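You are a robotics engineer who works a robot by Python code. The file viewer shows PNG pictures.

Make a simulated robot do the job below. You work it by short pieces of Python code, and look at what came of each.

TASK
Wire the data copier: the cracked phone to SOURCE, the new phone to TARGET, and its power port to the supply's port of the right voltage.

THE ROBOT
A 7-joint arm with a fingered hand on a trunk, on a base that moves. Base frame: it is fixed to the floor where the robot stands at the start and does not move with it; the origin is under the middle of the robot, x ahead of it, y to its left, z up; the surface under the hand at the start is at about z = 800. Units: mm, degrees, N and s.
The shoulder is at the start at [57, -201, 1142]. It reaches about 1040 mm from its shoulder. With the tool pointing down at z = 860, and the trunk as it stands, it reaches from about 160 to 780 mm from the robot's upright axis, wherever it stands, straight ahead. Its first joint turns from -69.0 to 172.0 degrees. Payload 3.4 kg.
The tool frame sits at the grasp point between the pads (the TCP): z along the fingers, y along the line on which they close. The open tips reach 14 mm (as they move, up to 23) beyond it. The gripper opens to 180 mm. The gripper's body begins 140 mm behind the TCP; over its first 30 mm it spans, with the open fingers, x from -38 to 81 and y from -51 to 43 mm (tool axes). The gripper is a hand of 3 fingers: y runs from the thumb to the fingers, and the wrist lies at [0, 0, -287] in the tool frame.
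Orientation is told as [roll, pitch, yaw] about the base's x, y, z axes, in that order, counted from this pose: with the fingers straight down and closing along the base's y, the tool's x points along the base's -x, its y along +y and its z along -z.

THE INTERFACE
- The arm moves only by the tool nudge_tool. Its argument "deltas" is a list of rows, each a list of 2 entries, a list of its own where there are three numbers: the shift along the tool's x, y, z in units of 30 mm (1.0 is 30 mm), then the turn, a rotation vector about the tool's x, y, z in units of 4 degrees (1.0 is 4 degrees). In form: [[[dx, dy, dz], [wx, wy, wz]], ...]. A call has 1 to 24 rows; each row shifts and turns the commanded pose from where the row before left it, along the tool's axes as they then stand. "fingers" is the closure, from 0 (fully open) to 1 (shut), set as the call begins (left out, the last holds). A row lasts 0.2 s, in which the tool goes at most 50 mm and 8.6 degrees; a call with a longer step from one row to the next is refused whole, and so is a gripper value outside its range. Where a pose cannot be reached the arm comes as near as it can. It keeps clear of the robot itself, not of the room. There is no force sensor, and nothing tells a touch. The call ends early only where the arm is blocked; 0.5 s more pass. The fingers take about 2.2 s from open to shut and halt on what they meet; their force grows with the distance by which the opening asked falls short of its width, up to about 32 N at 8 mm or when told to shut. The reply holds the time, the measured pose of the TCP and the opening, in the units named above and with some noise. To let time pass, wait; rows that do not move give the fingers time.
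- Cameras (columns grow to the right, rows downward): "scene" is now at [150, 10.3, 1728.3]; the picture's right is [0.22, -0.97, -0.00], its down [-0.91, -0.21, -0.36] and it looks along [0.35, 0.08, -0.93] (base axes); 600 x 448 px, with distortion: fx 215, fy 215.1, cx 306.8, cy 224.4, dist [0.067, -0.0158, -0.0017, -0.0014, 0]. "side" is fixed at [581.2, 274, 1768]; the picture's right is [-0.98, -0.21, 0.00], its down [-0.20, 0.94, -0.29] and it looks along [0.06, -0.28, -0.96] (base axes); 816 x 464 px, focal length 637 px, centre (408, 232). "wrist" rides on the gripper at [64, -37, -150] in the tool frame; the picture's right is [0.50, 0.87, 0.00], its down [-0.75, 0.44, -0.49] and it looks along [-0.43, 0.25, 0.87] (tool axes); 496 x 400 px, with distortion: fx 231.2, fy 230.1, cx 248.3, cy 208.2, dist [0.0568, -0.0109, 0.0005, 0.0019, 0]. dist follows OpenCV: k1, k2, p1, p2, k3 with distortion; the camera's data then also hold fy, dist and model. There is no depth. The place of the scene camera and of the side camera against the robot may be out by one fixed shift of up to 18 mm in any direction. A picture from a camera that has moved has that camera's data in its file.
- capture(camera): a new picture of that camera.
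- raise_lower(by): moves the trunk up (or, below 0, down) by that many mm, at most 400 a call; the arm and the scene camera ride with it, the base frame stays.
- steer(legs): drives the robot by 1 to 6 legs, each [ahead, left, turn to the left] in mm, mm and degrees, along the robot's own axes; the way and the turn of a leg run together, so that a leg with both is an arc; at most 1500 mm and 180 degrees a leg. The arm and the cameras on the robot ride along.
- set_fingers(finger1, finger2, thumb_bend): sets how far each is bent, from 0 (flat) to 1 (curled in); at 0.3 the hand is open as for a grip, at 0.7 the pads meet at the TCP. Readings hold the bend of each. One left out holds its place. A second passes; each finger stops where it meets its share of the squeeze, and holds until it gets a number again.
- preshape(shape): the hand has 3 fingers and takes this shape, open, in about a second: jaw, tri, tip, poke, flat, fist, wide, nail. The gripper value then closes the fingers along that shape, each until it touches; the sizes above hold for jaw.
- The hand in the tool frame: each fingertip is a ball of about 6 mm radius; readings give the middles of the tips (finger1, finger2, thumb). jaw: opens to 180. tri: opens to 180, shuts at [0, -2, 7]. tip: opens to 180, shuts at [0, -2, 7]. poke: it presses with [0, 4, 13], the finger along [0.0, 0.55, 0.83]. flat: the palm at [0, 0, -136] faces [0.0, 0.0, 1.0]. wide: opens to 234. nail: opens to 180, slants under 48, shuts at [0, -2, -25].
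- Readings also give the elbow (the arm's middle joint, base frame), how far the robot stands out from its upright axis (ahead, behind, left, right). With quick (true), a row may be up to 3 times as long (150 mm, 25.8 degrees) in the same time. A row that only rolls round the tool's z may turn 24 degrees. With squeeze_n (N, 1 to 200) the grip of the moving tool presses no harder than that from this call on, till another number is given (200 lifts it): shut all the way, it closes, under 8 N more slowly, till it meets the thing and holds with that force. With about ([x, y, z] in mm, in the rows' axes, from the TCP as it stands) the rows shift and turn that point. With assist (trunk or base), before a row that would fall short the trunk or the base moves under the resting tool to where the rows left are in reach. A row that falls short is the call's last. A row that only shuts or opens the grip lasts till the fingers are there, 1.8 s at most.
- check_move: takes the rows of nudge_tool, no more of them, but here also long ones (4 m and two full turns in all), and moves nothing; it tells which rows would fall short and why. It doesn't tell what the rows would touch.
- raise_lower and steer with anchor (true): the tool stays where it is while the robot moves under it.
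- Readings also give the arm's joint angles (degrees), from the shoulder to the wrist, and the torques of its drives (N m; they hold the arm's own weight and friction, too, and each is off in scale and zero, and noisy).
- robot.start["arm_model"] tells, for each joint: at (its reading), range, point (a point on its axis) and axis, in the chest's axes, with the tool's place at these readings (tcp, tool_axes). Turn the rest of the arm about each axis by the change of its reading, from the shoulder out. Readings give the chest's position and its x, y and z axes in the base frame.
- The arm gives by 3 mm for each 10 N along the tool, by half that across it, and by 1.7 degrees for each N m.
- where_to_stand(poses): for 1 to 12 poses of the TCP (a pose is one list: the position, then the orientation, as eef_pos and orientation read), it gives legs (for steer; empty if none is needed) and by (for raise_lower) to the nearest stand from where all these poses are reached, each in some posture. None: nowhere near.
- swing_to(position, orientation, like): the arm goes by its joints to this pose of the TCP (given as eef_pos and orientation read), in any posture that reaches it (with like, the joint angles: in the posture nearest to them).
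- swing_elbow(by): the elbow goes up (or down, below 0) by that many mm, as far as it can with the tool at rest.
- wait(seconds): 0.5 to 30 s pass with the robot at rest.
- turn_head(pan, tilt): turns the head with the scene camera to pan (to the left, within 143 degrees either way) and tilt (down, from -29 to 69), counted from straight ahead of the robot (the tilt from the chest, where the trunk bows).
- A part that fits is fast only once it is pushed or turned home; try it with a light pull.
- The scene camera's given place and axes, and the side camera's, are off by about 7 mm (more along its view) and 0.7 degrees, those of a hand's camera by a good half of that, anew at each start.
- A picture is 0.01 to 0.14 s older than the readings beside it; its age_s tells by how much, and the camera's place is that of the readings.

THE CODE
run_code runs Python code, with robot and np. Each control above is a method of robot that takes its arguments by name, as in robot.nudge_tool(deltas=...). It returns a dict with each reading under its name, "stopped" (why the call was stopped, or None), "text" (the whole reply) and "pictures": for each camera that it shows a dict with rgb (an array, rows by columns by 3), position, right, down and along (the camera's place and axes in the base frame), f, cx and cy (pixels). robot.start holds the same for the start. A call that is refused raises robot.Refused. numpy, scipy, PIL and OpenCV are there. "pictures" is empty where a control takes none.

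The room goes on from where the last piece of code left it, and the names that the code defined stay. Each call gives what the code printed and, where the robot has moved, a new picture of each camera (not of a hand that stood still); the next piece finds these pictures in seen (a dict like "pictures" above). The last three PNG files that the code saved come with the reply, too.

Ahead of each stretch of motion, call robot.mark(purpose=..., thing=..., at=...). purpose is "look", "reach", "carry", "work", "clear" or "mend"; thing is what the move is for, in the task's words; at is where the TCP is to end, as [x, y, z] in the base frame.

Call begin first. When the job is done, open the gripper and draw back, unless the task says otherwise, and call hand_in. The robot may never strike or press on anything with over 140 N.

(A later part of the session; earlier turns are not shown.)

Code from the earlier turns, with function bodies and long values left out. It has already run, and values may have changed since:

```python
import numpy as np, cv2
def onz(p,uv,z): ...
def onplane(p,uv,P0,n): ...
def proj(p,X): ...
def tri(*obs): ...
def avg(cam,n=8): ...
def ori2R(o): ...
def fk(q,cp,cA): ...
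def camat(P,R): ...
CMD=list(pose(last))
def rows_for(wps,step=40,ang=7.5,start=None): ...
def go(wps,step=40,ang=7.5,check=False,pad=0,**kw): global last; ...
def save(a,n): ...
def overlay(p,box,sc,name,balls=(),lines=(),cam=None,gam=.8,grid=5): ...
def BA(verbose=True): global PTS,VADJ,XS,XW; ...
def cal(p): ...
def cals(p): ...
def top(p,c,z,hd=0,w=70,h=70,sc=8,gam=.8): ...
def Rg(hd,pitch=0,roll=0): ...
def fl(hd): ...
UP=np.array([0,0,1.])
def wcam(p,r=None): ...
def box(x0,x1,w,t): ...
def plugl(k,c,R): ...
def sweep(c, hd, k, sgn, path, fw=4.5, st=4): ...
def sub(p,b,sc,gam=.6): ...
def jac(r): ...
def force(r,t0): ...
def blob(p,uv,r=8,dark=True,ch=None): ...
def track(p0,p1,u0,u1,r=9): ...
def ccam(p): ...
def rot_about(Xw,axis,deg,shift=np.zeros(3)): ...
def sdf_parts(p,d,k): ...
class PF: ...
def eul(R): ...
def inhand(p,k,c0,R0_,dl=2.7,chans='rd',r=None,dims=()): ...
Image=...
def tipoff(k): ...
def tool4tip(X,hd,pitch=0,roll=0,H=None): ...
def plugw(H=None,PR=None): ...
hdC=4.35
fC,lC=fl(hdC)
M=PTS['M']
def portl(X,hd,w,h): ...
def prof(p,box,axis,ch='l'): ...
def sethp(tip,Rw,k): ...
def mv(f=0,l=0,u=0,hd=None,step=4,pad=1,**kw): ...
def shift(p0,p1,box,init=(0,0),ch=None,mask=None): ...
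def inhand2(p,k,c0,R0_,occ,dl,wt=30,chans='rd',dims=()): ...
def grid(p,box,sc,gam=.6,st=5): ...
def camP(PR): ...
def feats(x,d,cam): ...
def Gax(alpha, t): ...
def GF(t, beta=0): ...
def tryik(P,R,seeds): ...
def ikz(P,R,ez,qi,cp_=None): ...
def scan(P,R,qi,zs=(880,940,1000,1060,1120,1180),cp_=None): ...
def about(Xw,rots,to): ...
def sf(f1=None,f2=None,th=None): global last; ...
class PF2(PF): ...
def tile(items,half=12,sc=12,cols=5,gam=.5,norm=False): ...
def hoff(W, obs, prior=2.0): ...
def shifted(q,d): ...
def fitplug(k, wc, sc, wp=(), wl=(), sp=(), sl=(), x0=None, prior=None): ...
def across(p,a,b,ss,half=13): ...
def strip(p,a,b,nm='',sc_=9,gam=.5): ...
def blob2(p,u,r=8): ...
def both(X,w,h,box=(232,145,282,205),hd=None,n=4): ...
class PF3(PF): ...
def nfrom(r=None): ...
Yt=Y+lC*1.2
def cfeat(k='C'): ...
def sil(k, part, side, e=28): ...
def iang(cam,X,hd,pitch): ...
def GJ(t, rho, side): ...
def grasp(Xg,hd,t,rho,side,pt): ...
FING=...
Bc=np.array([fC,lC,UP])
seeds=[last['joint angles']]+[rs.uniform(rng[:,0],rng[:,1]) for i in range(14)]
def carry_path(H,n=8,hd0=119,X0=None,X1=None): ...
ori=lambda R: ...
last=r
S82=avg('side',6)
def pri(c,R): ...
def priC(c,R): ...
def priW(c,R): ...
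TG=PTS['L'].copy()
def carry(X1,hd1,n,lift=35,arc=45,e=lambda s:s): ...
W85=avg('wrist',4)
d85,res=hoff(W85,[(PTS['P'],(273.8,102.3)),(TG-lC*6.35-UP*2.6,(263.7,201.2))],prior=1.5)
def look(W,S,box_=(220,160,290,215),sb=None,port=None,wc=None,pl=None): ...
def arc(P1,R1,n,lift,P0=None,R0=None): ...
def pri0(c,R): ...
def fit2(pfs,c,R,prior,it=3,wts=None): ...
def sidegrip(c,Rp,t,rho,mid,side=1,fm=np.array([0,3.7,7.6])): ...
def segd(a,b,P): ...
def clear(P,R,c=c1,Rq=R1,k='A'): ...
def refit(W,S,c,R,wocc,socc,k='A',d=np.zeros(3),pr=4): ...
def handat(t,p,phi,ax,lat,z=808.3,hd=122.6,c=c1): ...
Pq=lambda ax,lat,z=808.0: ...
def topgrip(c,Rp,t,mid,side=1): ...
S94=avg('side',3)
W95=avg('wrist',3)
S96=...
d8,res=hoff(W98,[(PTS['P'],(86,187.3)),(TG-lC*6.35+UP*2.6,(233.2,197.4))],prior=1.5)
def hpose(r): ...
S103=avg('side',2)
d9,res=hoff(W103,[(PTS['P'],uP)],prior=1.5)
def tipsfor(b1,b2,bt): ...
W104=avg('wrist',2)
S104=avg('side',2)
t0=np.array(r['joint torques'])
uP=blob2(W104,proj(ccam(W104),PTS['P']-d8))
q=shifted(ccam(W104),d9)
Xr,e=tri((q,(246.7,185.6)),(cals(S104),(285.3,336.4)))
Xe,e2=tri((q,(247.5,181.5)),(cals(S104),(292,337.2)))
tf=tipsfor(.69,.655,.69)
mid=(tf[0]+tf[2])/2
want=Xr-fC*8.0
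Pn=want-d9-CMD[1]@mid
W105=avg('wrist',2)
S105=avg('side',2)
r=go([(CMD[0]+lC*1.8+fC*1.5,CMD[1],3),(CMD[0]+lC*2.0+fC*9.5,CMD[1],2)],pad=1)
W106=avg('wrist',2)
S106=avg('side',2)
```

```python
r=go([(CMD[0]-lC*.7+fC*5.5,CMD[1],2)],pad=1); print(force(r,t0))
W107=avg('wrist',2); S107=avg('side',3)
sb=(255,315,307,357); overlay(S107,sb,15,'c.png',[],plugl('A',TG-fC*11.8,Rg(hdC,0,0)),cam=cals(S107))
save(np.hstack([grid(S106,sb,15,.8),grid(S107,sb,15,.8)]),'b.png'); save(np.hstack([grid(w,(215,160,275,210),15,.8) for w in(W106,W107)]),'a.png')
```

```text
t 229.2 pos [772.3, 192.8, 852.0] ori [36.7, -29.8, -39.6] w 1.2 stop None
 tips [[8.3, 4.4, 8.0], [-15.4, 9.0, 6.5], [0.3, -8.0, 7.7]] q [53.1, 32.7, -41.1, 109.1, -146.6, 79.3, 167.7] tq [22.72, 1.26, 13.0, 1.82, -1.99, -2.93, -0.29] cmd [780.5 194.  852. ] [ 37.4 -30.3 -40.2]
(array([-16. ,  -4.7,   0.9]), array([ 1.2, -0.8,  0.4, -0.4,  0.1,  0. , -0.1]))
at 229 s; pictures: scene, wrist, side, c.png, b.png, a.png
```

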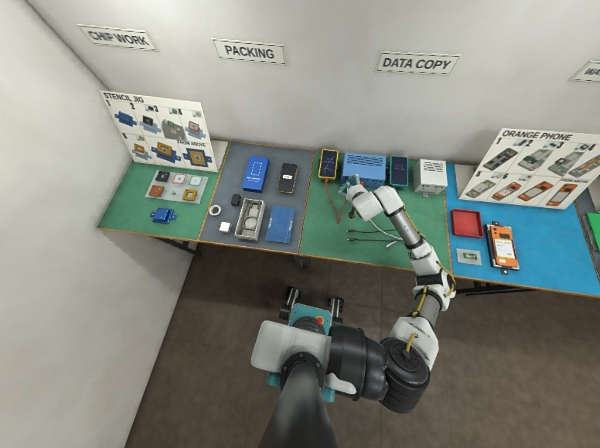

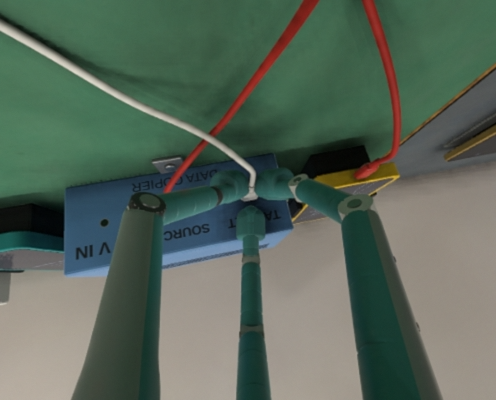

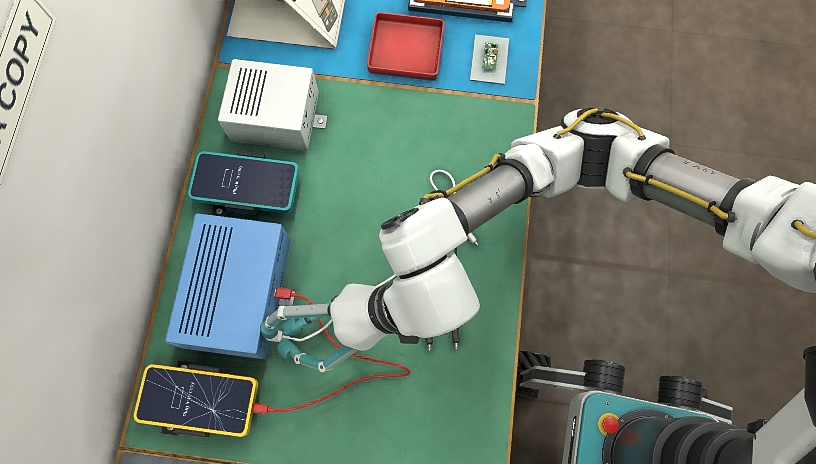

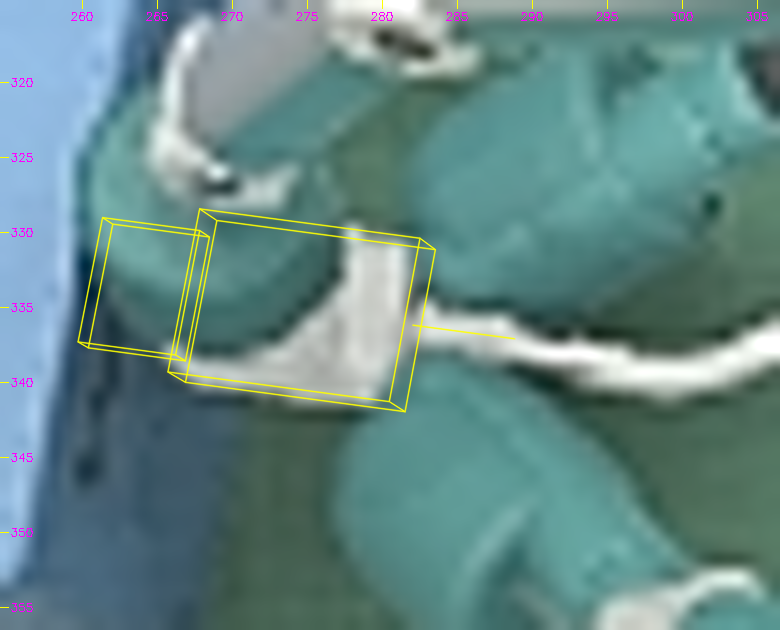

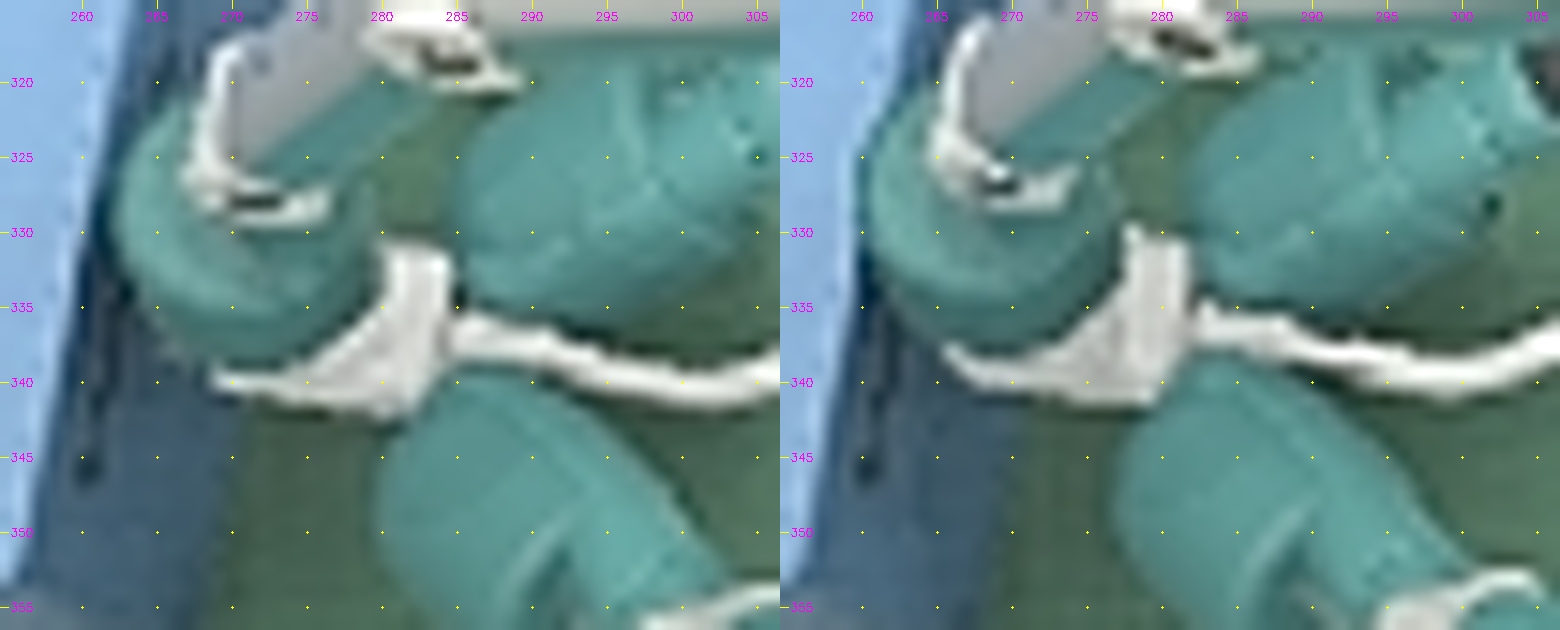

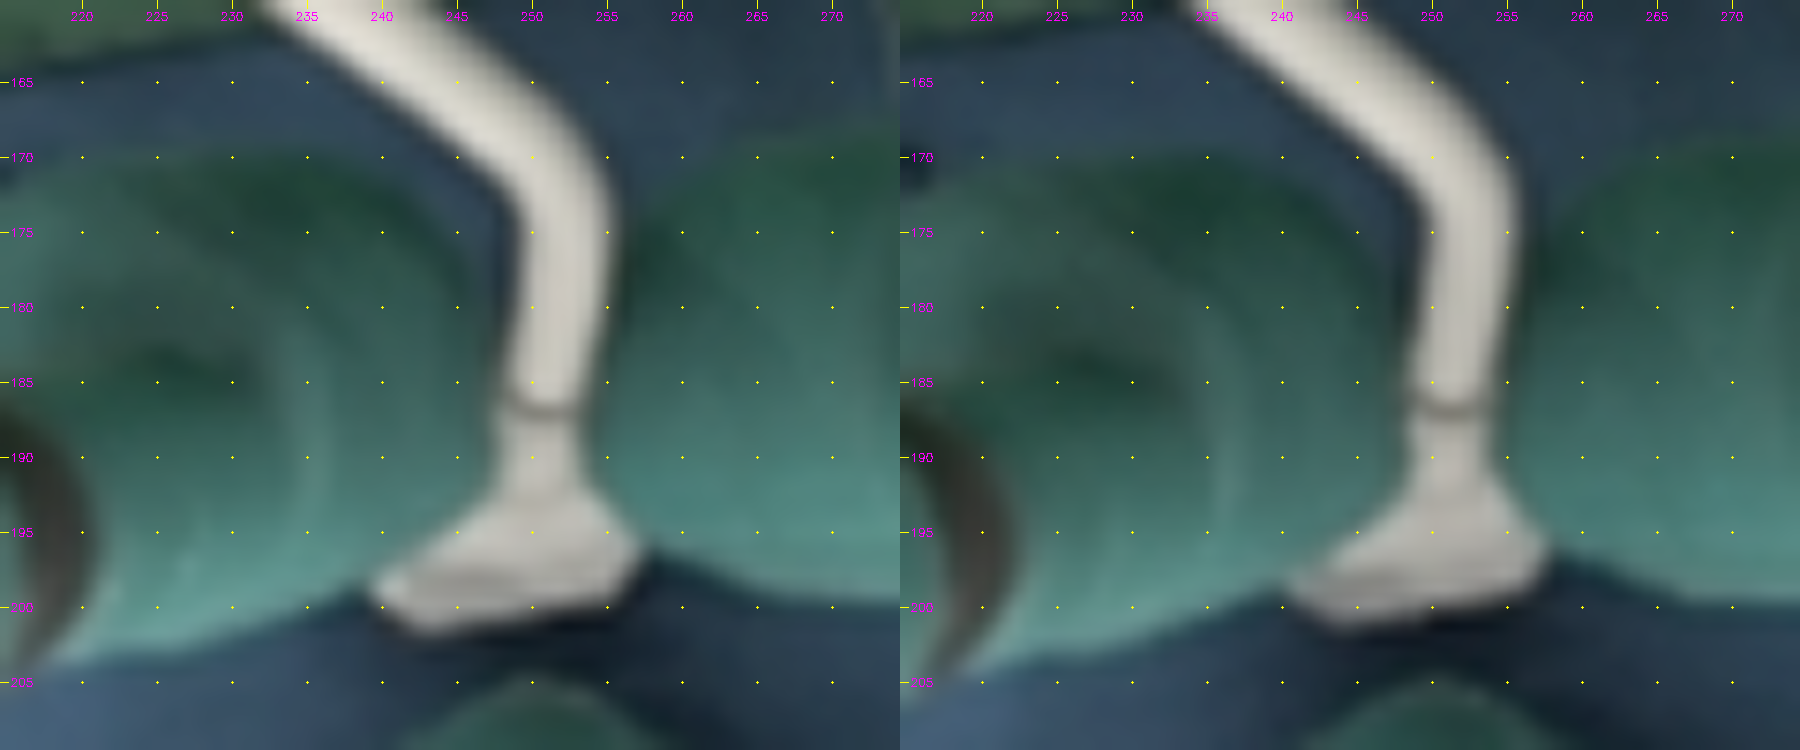

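```python
r=go([(CMD[0]+fC*3.5,CMD[1],2)],pad=1); print(force(r,t0))
S108=avg('side',3)
save(np.hstack([grid(S107,sb,15,.8),grid(S108,sb,15,.8)]),'b.png')
```

```text
t 230.4 pos [776.3, 195.4, 851.9] ori [36.8, -29.7, -39.7] w 1.8 stop None
 tips [[8.6, 2.2, 6.9], [-15.4, 9.0, 6.5], [0.1, -11.6, 7.3]] q [53.2, 32.3, -41.1, 108.4, -146.5, 79.0, 167.4] tq [22.79, 4.95, 14.4, 0.45, -3.2, -2.81, -0.38] cmd [784.  194.3 852. ] [ 37.4 -30.3 -40.2]
(array([-19. ,  -1.5,   0.7]), array([ 0.3,  0.5,  0.3, -0.3,  0.1, -0. , -0.2]))
at 230 s; pictures: scene, wrist, side, b.png
```

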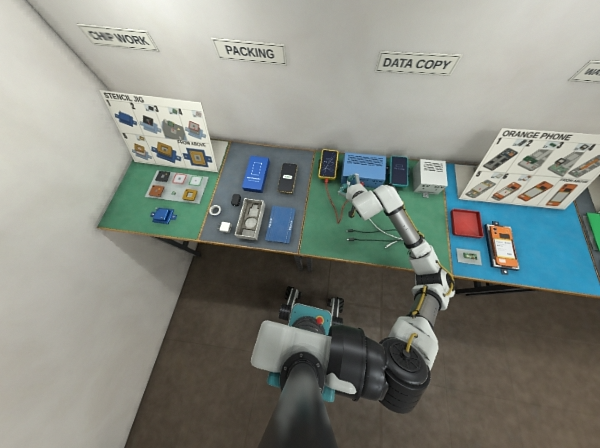

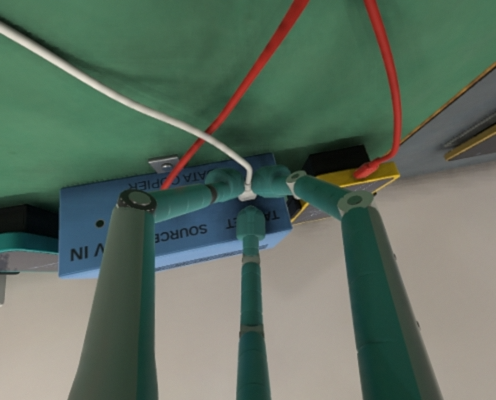

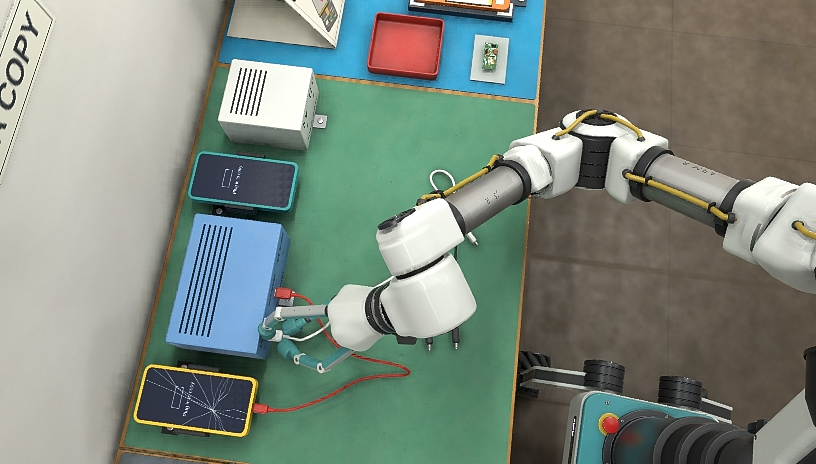

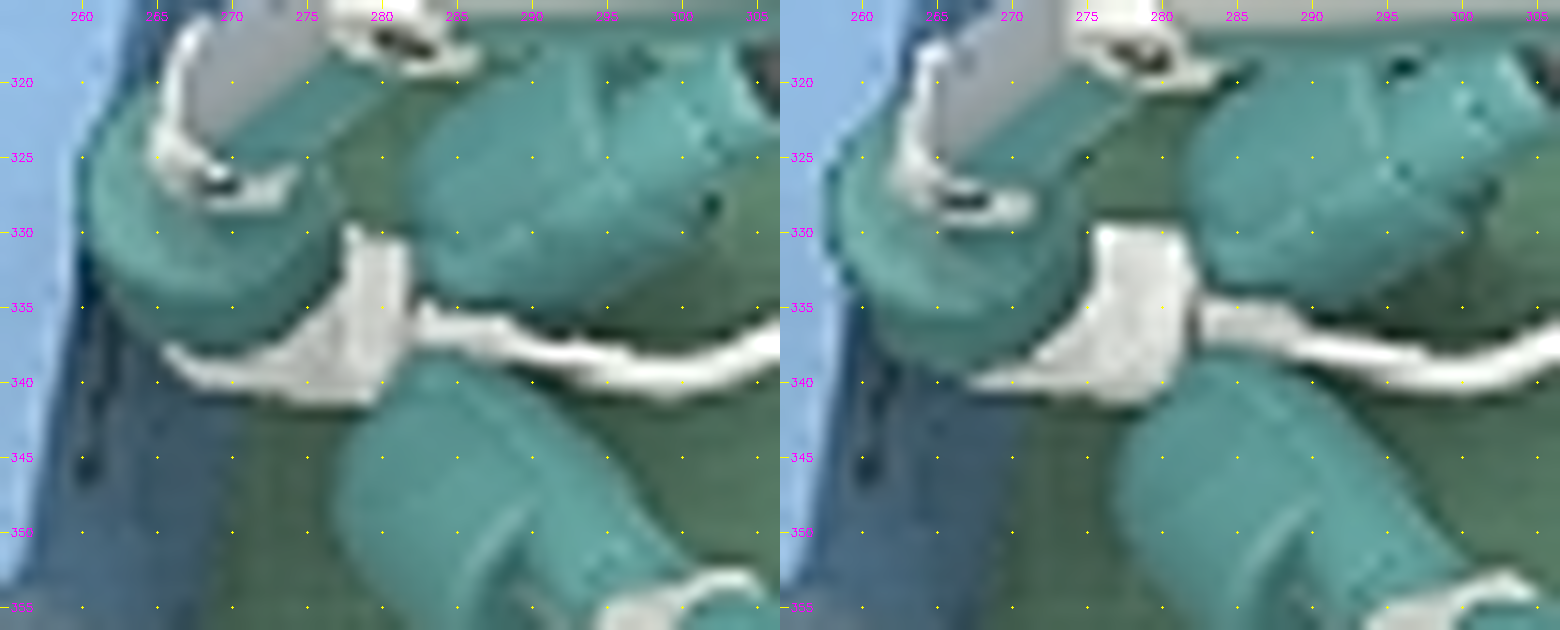

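```python
Pup=CMD[0]-fC*45+UP*75-lC*15
robot.mark(purpose="clear",thing="white cable at TARGET",at=[float(v) for v in Pup])
r=mv(f=-12,step=6,pad=0); print(force(r,t0))
sf(.665,.665,.615)
r=go([(CMD[0]+UP*16-fC*3,CMD[1],16),(Pup,CMD[1],35)],squeeze_n=18)
S109=avg('side',4); W109=avg('wrist',2)
save(np.hstack([grid(S109,(255,283,307,357),12,.8),grid(S109,(420,160,494,234+0),12,.8)]),'b.png'); save(grid(S109,(450,210,500,260),16,.8),'c.png')
```

```text
t 231.5 pos [771.5, 194.3, 852.6] ori [37.3, -30.2, -39.9] w 2.3 stop None
 tips [[8.7, 3.4, 7.9], [-15.4, 9.0, 6.5], [-0.1, -10.7, 7.4]] q [52.6, 32.9, -40.8, 110.0, -147.3, 79.1, 168.1] tq [18.25, 3.07, 10.42, 4.72, 0.12, -0.66, -0.22] cmd [772.  193.4 852. ] [ 37.4 -30.3 -40.2]
(array([-1. , -0.4, -0.7]), array([ 0. ,  0.1, -0.1,  0. , -0. , -0. , -0. ]))
bend [0.66, 0.66, 0.62] tips [[13.3, 7.5, 6.8], [-12.4, 7.3, 7.2], [0.4, -25.8, 8.6]] pos [771.3, 194.4, 852.7] [37.3, -30.1, -40.1] None
t 234.0 pos [744.1, 178.2, 931.2] ori [37.3, -30.1, -40.1] w 20.9 stop None
 tips [[13.3, 7.5, 6.8], [-12.4, 7.3, 7.2], [0.4, -25.8, 8.6]] q [57.3, 34.7, -36.0, 116.9, -140.8, 89.3, 168.9] tq [18.28, 2.89, 9.58, 3.34, 0.36, -0.34, -0.23] cmd [740.3 175.9 927. ] [ 37.4 -30.3 -40.2]
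at 234 s; pictures: scene, wrist, side, b.png, c.png
```

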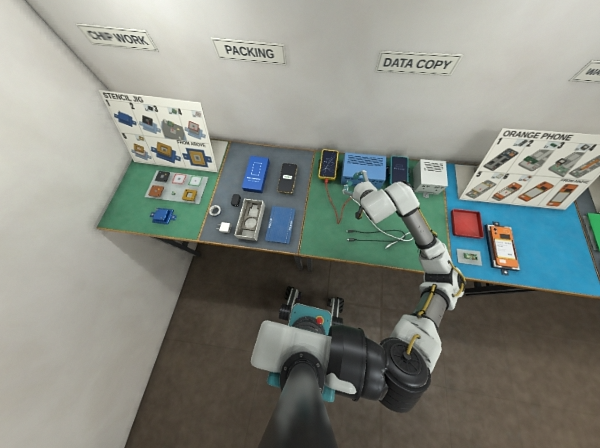

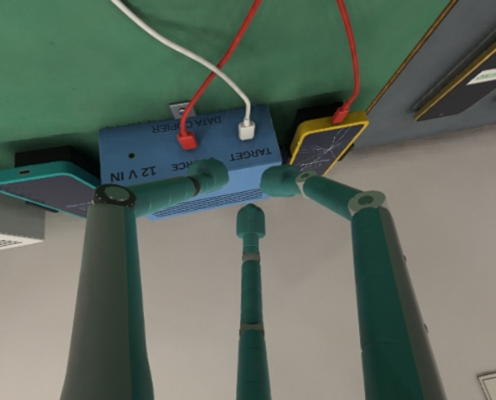

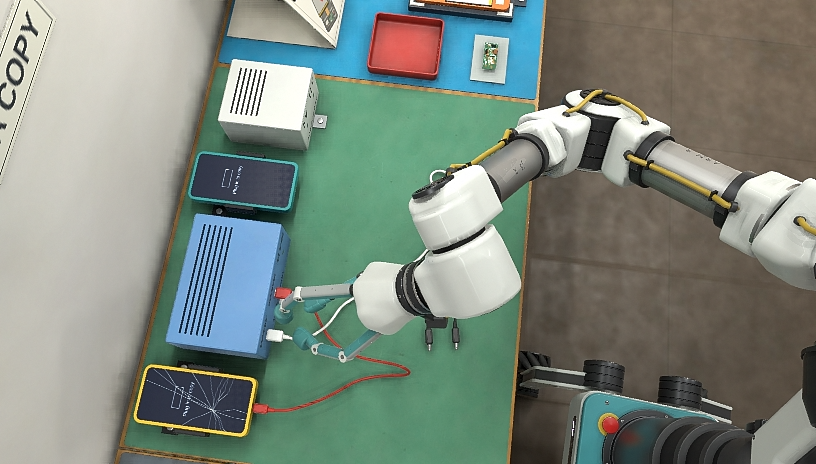

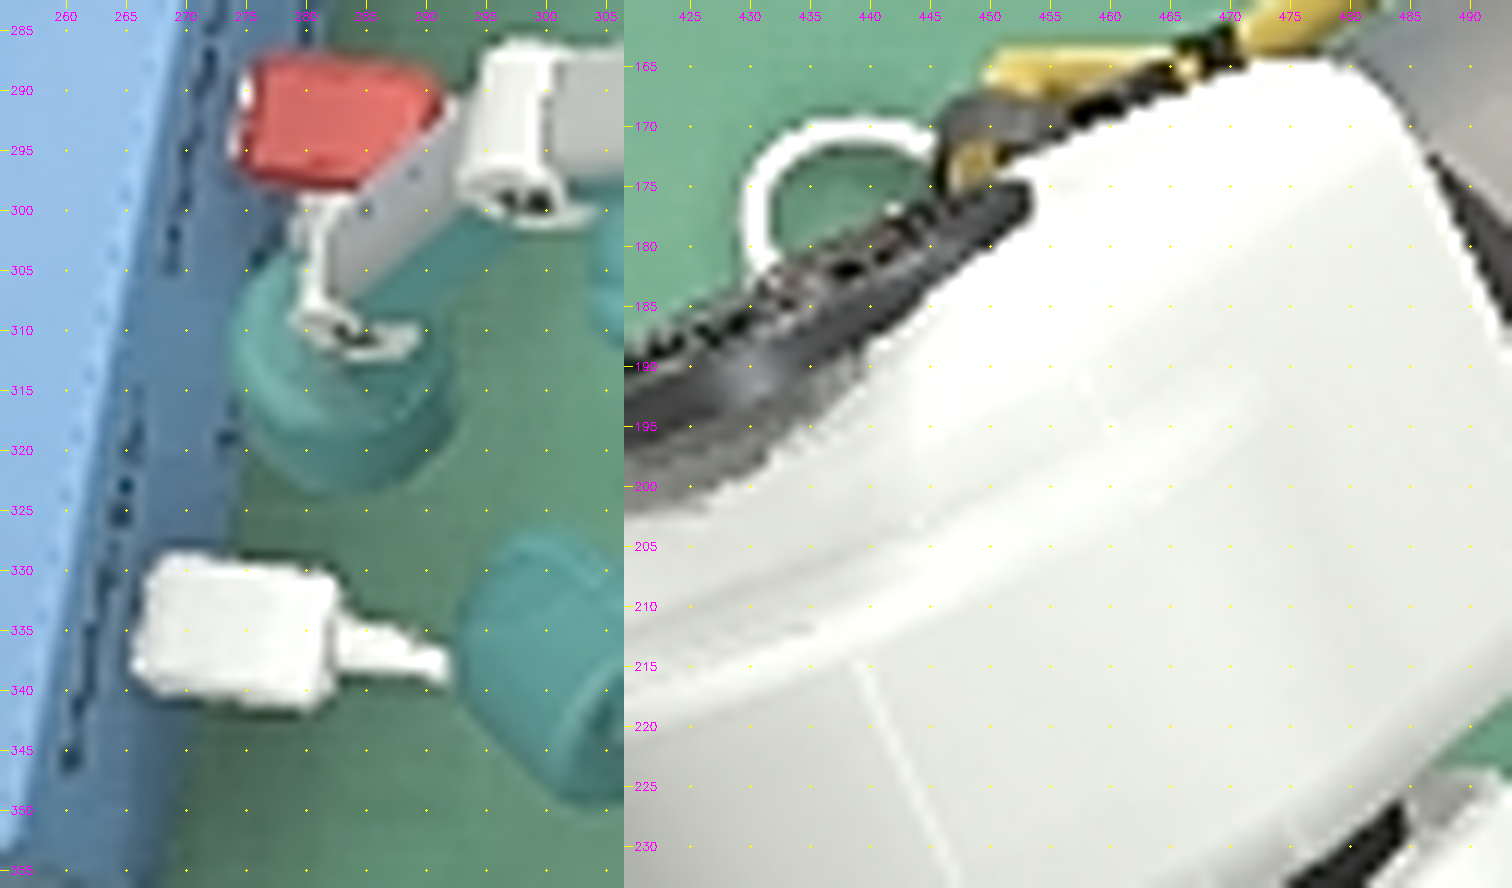

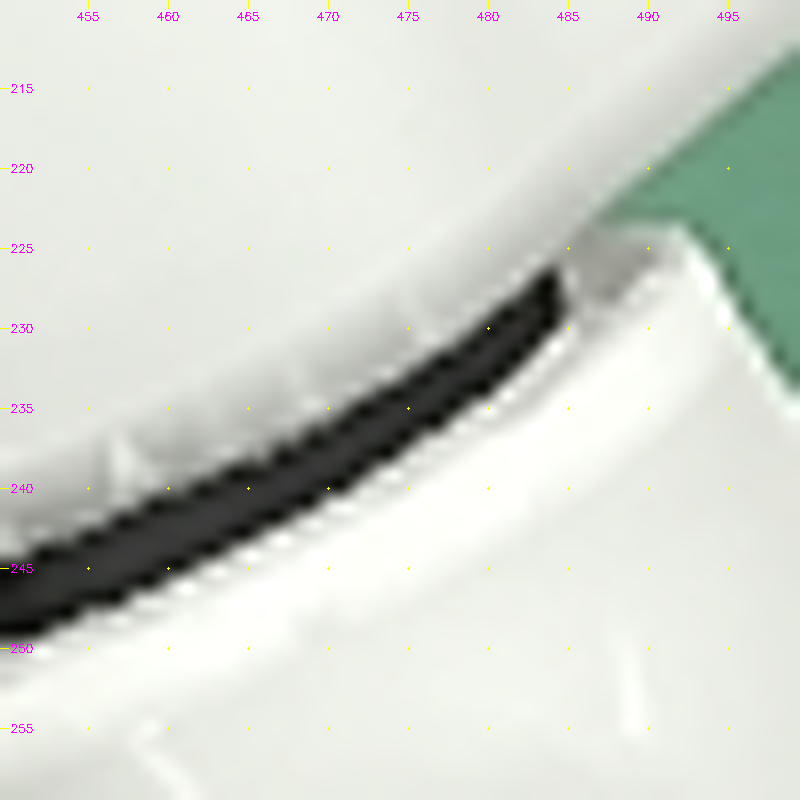

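```python
save(np.hstack([grid(s,(452,212,492,252),14,.9) for s in (S94,S96,S103)]),'a.png')
tipC=onz(cals(S96),(477.3,244.3),807); print(tipC)
R_=Rg(135,0,-90)
def priC(c,R): return np.r_[(c[2]-807)/.3,eul(R)[1]/.7,(eul(R)[2]+90)/10]
pc=PF3(S94,cals(S94),'C',onz(cals(S94),(471.5,236.5),807),R_,chans='rb',sig=.65,occ=[[(455,215),(475,215),(462,229),(455,229)]]).fit(priC,it=3); print(pc.c,eul(pc.R),pc.rms); pc.show('b.png')
save(grid(W95,(425,255,496,300),14,.8),'c.png')
```

```text
[527.49  -7.93 807.  ]
[540.15 -19.97 806.36] [133.61  -3.23 -86.8 ] 20.201278149822887
at 234 s; pictures: a.png, b.png, c.png
```

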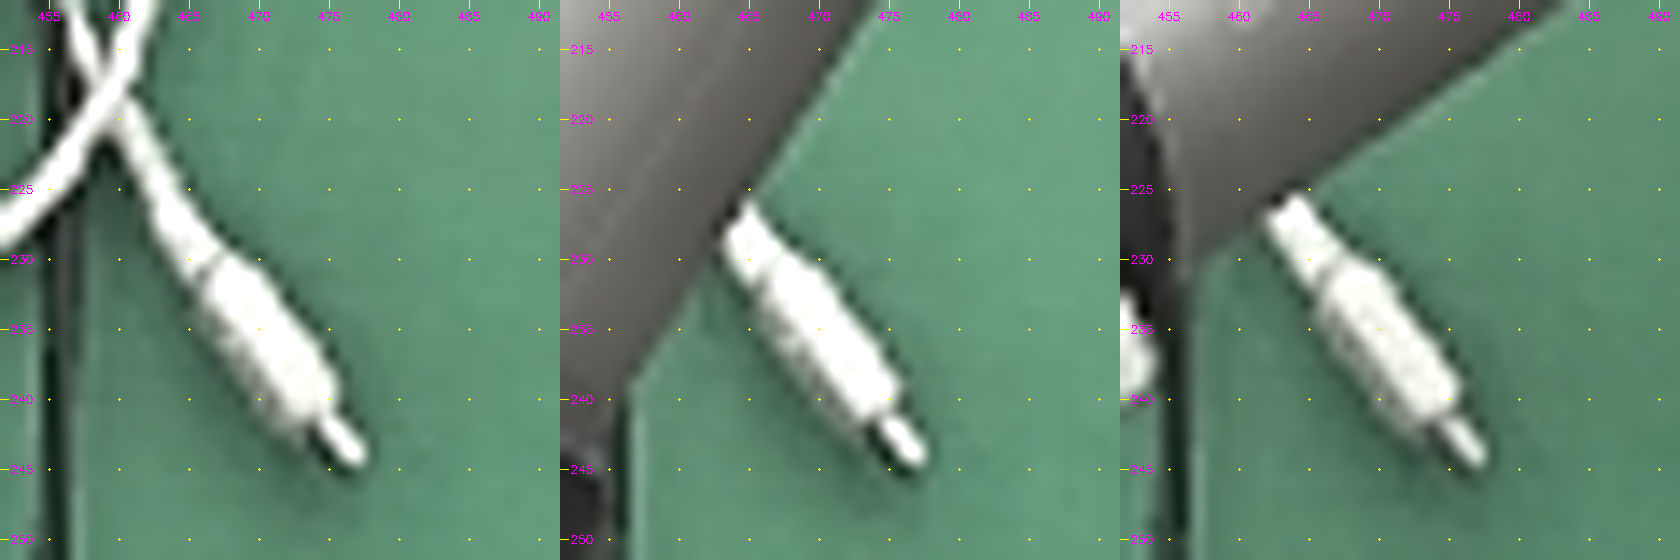

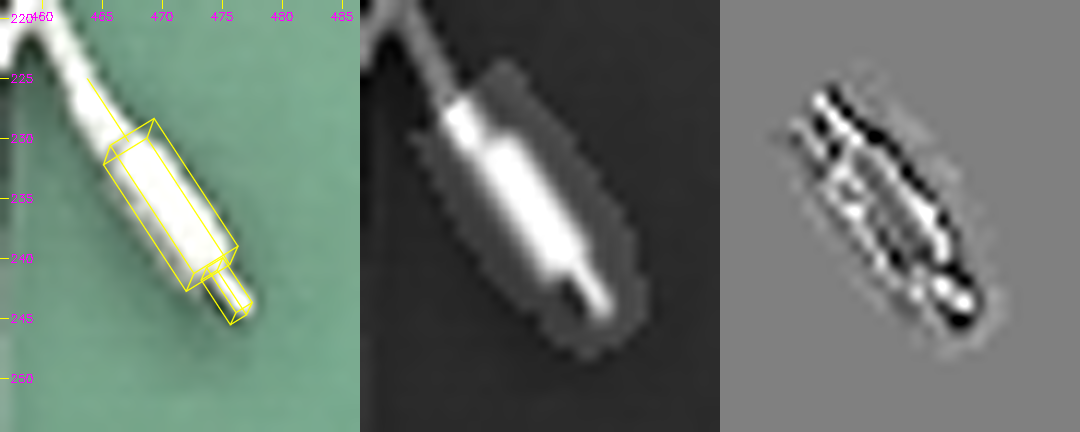

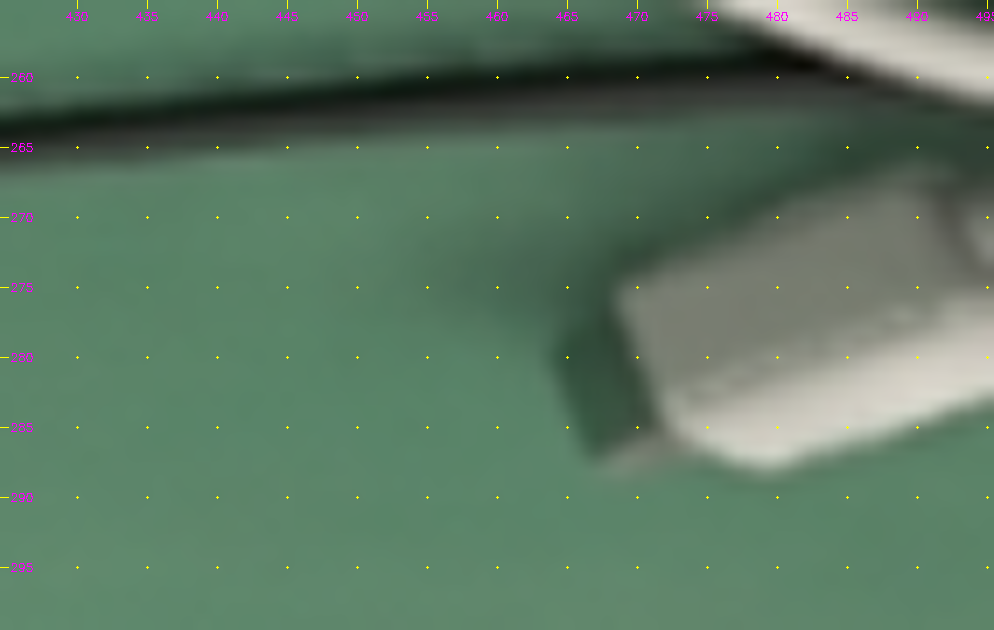

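```python
cp,cA=last['chest position'],last['chest axes']; print(cp,onz(cals(S94),(456,235),803.5))
cC=np.array([539.8,-19.8,807]); hdW=136; fW,lW=fl(hdW)
Pg,Rgw=grasp(np.r_[(cC-2*fW-10*lW)[:2],811],hdW,30,8,-1,[0,3.6,7.5])
Hn=[Rgw.T@(cC+UP-Pg),Rgw.T@Rg(hdW,0,-80),'C']
TP=PTS['T'].copy(); print(TP)
Pt,Rt=tool4tip(TP,hdC,0,0,H=Hn)
print('pick'); tryik(Pg,Rgw,seeds); print('teal'); tryik(Pt,Rt,seeds)
def cpath(H,X0,X1,hd0,r0,n=8):
    return [tool4tip(X0+(X1-X0)*s+UP*60*np.sin(np.pi*s),hd0+(hdC-hd0)*s,0,r0*(1-s),H=H) for s in np.linspace(0,1,n)]
for sd in ([100,60,-110,80,140,-90,0],[100,60,-115,80,-45,90,170]):
    q=np.array(sd,float); print()
    for s,(P,R) in zip(np.linspace(0,1,8),cpath(Hn,cC,TP-fC*25,hdW,-80)):
        q,e=ikz(P,R,1100-60*s,q,np.array(cp)); print(q.round(0),round(e,1),(P+R@[0,0,-287]).round(0))
# teal port from the earlier wrist views
uT=blob2(W85,(284,21),r=5); qT=shifted(dict(cal(dict(camat(np.array([733.9,198.2,882.2]),ori2R([-75.9,-10.2,54.2])),rgb=W85['rgb']))),d85)
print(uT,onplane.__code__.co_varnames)
save(np.hstack([top(cals(S82),TP,849,hdC,110,60,9),top(cals(S82),Yt,849,hdC,110,60,9)]),'a.png')
```

```text
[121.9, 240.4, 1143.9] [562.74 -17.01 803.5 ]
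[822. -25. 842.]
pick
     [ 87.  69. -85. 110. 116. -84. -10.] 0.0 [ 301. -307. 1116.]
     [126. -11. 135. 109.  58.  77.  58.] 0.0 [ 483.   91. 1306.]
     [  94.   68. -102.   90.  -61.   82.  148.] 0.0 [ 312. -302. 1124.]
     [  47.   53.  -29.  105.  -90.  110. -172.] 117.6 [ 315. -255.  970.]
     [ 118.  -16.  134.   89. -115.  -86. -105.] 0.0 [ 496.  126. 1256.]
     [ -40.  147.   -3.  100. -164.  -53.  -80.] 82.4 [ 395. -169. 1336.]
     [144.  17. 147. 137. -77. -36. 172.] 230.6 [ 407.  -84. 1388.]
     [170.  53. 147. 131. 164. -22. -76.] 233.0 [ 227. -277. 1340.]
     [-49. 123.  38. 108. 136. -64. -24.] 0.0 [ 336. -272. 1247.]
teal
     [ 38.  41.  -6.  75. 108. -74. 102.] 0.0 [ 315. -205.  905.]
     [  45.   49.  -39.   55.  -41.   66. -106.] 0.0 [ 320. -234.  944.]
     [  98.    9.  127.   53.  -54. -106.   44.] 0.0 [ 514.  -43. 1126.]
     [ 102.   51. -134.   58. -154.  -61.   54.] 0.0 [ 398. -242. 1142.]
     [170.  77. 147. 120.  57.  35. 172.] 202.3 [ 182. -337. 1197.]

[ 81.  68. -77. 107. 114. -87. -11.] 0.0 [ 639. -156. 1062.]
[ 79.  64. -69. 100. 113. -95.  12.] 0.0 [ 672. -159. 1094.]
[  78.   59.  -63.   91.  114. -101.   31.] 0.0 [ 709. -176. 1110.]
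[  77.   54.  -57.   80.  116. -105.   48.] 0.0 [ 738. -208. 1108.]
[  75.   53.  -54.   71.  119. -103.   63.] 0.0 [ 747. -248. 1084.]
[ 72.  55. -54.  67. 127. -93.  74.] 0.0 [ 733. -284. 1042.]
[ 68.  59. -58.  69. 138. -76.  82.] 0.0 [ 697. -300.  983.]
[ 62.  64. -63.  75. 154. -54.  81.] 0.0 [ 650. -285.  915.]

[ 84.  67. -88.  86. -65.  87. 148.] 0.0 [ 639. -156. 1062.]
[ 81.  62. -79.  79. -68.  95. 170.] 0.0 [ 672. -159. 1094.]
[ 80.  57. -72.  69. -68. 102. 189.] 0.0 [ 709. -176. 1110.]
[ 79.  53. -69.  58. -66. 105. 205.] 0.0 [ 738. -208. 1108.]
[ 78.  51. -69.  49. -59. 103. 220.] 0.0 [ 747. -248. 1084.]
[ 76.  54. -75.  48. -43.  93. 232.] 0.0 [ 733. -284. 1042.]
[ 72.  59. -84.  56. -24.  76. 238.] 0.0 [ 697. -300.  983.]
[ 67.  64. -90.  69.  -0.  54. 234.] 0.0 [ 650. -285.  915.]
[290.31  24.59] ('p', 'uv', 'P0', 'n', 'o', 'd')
at 234 s; pictures: a.png
```

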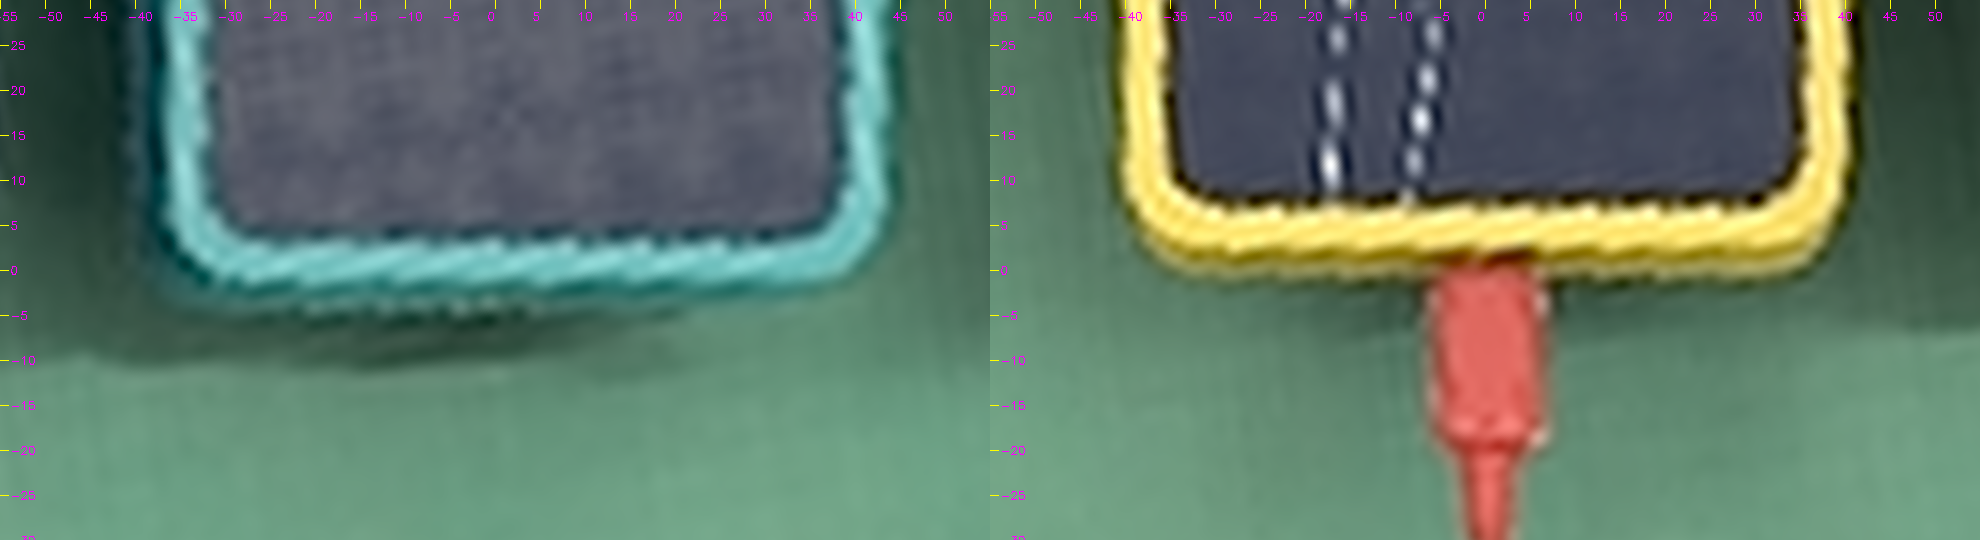

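```python
TP=np.array([822,-25,842.9])-3.7*fC-3.6*lC; hdT=5.3
Pb=Pg+UP*50; qa=np.array(last['joint angles']); qb,e=ikz(Pb,Rgw,1090,np.array([81,68,-77,107,114,-87,-11.])); print(qb.round())
for s in np.linspace(0,1,11):
    p,r_,pts=fk(qa+(qb-qa)*s,cp,cA); print(round(s,1),p.round(0),(p+r_@[64,-37,-150]).round(0),(p+r_@[0,0,-287]).round(0),pts[3].round(0))
```

```text
[ 74.  69. -61. 111. 115. -94.  -4.]
0.0 [740. 179. 934.] [583. 154. 985.] [ 539.  120. 1131.] [ 405. -161.  952.]
0.1 [671. 280. 977.] [ 547.  174. 1014.] [ 528.  101. 1149.] [ 401. -179.  967.]
0.2 [ 608.  333. 1072.] [ 523.  189. 1064.] [ 527.   76. 1171.] [ 395. -197.  981.]
0.3 [ 594.  328. 1193.] [ 525.  190. 1130.] [ 536.   47. 1191.] [ 387. -213.  996.]
0.4 [ 648.  274. 1290.] [ 560.  171. 1192.] [ 554.   16. 1206.] [ 379. -229. 1011.]
0.5 [ 748.  190. 1317.] [ 624.  132. 1220.] [ 578.  -16. 1212.] [ 368. -244. 1025.]
0.6 [ 843.  100. 1255.] [ 688.   82. 1197.] [ 602.  -48. 1206.] [ 357. -258. 1039.]
0.7 [ 880.   29. 1124.] [ 713.   33. 1130.] [ 623.  -78. 1191.] [ 344. -272. 1053.]
0.8 [831. -11. 980.] [ 682.   -7. 1056.] [ 635. -105. 1167.] [ 329. -284. 1066.]
0.9 [706. -21. 883.] [ 606.  -39. 1015.] [ 636. -128. 1140.] [ 314. -295. 1078.]
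1.0 [548. -20. 867.] [ 521.  -76. 1022.] [ 627. -144. 1113.] [ 297. -305. 1090.]
at 234 s; pictures: none, as the robot has not moved
```

```python
Pg,Rgw=grasp(np.r_[(cC-2*fW+10*lW)[:2],811],hdW,30,8,1,[0,3.6,7.5])
Hn=[Rgw.T@(cC+UP-Pg),Rgw.T@Rg(hdW,0,80),'C']
for ez in (1100,1160,1220):
    q=np.array([98,64,-120,78,-42,90,-40.]); print()
    for s,(P,R) in zip(np.linspace(0,1,8),cpath(Hn,cC,TP-fC*5,hdW,80)):
        q,e=ikz(P,R,1120+(ez-1120)*min(1,1.5*s),q,np.array(cp)); print(q.round(0),round(e,1),(P+R@[0,0,-287]).round(0))
Pt,Rt=tool4tip(TP+fC*6,hdT,0,0,H=Hn); FING.update(t1=(6,5,7.5),t2=(-6,5,7.5),tt=(0,-8,5),mt=(0,-56,-69))
for n,v in FING.items(): print(n,(Bc@(Pt+Rt@np.array(v)-TP)).round(1),(Pg+Rgw@np.array(v)).round(0))
print(Bc@(TG-TP),Bc@(M-TP))
go([(Pg+UP*50,Rgw)],step=100,ang=30,check=True)
```

```text
[  93.   59. -100.   80.  -66.   96.  -24.] 0.0 [ 680. -114. 1062.]
[ 88.  69. -90.  86. -62.  85. -15.] 0.0 [ 635. -179. 1094.]
[ 76.  79. -75.  97. -65.  68.  -2.] 0.0 [ 571. -198. 1110.]
[ 47.  84. -44. 109. -81.  51.  21.] 0.0 [ 509. -166. 1108.]
[  56.   81.  -50.  122. -119.   50.   65.] 0.0 [ 473.  -91. 1085.]
[  82.   68.  -80.  128. -151.   74.  102.] 0.0 [ 479.   10. 1042.]
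[  90.   45.  -97.  117. -163.  100.  120.] 0.0 [532. 115. 984.]
[  92.   23. -109.   87. -157.  111.  130.] 0.0 [629. 204. 916.]

[  93.   59. -100.   80.  -66.   96.  -24.] 0.0 [ 680. -114. 1062.]
[ 94.  69. -98.  86. -60.  83. -16.] 0.0 [ 635. -179. 1094.]
[  98.   79. -101.   97.  -61.   64.   -4.] 0.0 [ 571. -198. 1110.]
[ 114.   85. -116.  109.  -76.   45.   20.] 0.0 [ 509. -166. 1108.]
[ 114.   82. -113.  122. -118.   43.   71.] 0.0 [ 473.  -91. 1085.]
[ 106.   65. -108.  128. -150.   71.  112.] 0.0 [ 479.   10. 1042.]
[ 103.   41. -113.  115. -155.   96.  131.] 0.0 [532. 115. 984.]
[ 103.   15. -127.   84. -140.  103.  141.] 0.0 [629. 204. 916.]

[  93.   59. -100.   80.  -66.   96.  -24.] 0.0 [ 680. -114. 1062.]
[ 100.   69. -106.   86.  -58.   81.  -17.] 0.0 [ 635. -179. 1094.]
[ 119.   78. -125.   98.  -56.   60.   -7.] 0.0 [ 571. -198. 1110.]
[ 152.   81. -159.  110.  -69.   38.   16.] 0.0 [ 509. -166. 1108.]
[ 145.   76. -147.  122. -119.   37.   79.] 0.0 [ 473.  -91. 1085.]
[ 123.   59. -128.  128. -149.   67.  123.] 0.0 [ 479.   10. 1042.]
[ 114.   33. -129.  114. -147.   91.  142.] 0.0 [532. 115. 984.]
[ 113.    1. -150.   82. -118.   88.  153.] 0.0 [629. 204. 916.]
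t1 [-18.2   1.9 -11.6] [537. -33. 808.]
d1 [-51.4  18.9 -20.6] [552. -65. 824.]
m1 [-88.6  51.7 -18.2] [576. -93. 857.]
b1 [-114.6  114.4   11.8] [607. -97. 925.]
t2 [-7.9  7.7 -9.7] [530. -25. 814.]
d2 [ -4.2  45.8 -12.1] [521. -29. 851.]
m2 [-14.8  93.8  -4.9] [527. -37. 900.]
b2 [-63.2 143.8  21.1] [573. -58. 954.]
tt [-14.3   2.8   2.4] [543. -21. 812.]
mt [-52.1  48.3  67.8] [609.  -6. 868.]
cam [-148.7   88.9   61.5] [669. -82. 909.]
wrist [-164.3  243.3   72.9] [ 667. -103. 1063.]
[  2.15 226.66  -1.64] [  2.17 164.85  -1.31]
6 every row is in reach
fingertips at the last pose, as now bent (base frame): [[539.0, -40.0, 857.0], [524.0, -23.0, 870.0], [554.0, -7.0, 857.0]]
at 234 s; pictures: scene, wrist, side
```

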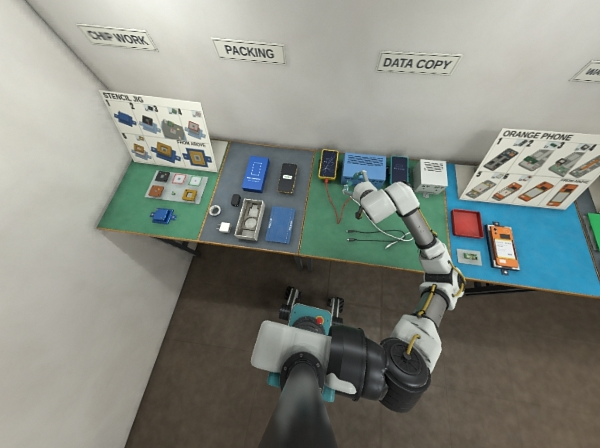

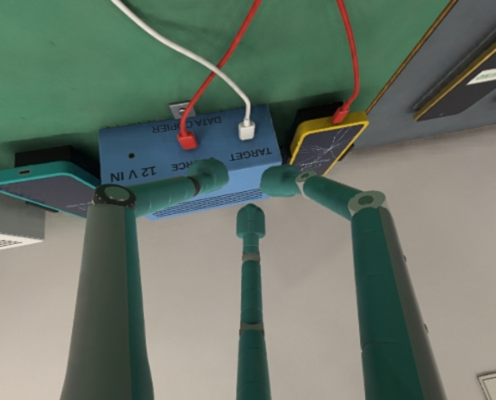

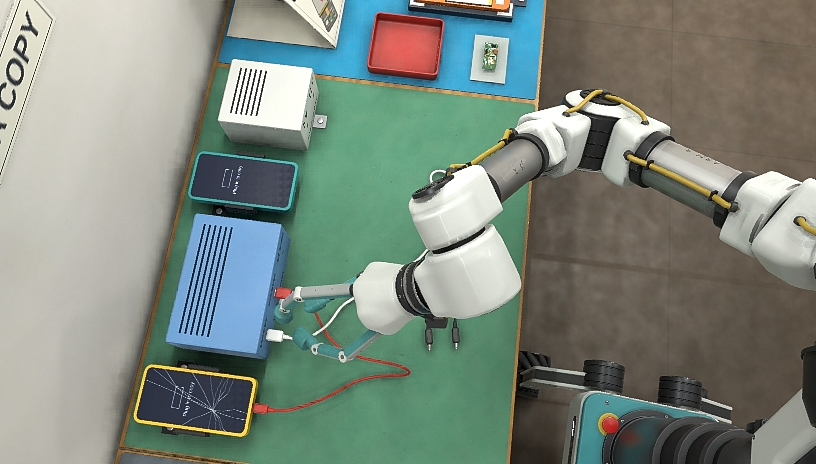

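```python
print((Pg+UP*50+np.array(last['fingertips'])@Rgw.T).round(0))
def pickC(c,hd,z=811.0,t=32,rho=0,lat=10.4,ax=-2.0): 
    f_,l_=fl(hd); return grasp(np.r_[(c+ax*f_+lat*l_)[:2],z],hd,t,rho,1,[0,3.8,7.3])
Pg,Rgw=pickC(cC,hdW)
wps=arc(Pg+UP*45+lW*2,Rgw,20,25); rows,end=rows_for(wps,45,8.5); tx=robot.check_move(deltas=rows)['text']; print(len(rows),tx,(end[0]+np.array(last['fingertips'])@Rgw.T).round(0))
if 'every row' in tx and len(rows)<=24:
    robot.mark(purpose="reach",thing="white cable, USB-C plug",at=[float(v) for v in Pg])
    r=go(wps,step=45,ang=8.5); sf(.695,.695,.625); t0=np.array(last['joint torques'])
    W110=avg('wrist',4); S110=avg('side',4); q=ccam(W110); box_=(205,105,285,175)
    overlay(W110,box_,12,'c.png',[],plugl('C',cC,Rg(hdW,0,90)),cam=q,gam=.8); save(np.hstack([np.array(Image.open('c.png')),grid(W110,box_,12,.8)]),'c.png')
    overlay(S110,(445,210,500,260),16,'a.png',[],plugl('C',cC,Rg(hdW,0,90)),cam=cals(S110))
```

```text
[[540. -40. 856.]
 [525. -23. 868.]
 [554.  -7. 856.]]
20 every row is in reach
fingertips at the last pose, as now bent (base frame): [[538.0, -40.0, 850.0], [522.0, -25.0, 864.0], [553.0, -8.0, 856.0]] [[538. -41. 849.]
 [523. -25. 863.]
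 [553.  -9. 855.]]
t 238.6 pos [537.0, -29.9, 862.5] ori [0.2, -32.0, 135.6] w 21.4 stop None
 tips [[13.3, 7.5, 6.8], [-12.4, 7.3, 7.2], [0.4, -25.8, 8.6]] q [64.4, 60.6, -53.1, 87.4, -75.7, 108.8, -18.0] tq [17.17, 8.38, 10.97, 2.19, 1.0, 0.23, -0.3] cmd [538.  -30.1 862.2] [  0. -32. 136.]
bend [0.69, 0.69, 0.62] tips [[8.5, 4.8, 7.0], [-7.5, 4.6, 6.6], [0.5, -24.5, 7.4]] pos [535.8, -29.8, 864.4] [0.2, -32.0, 135.6] None
at 240 s; pictures: scene, wrist, side, c.png, a.png
```

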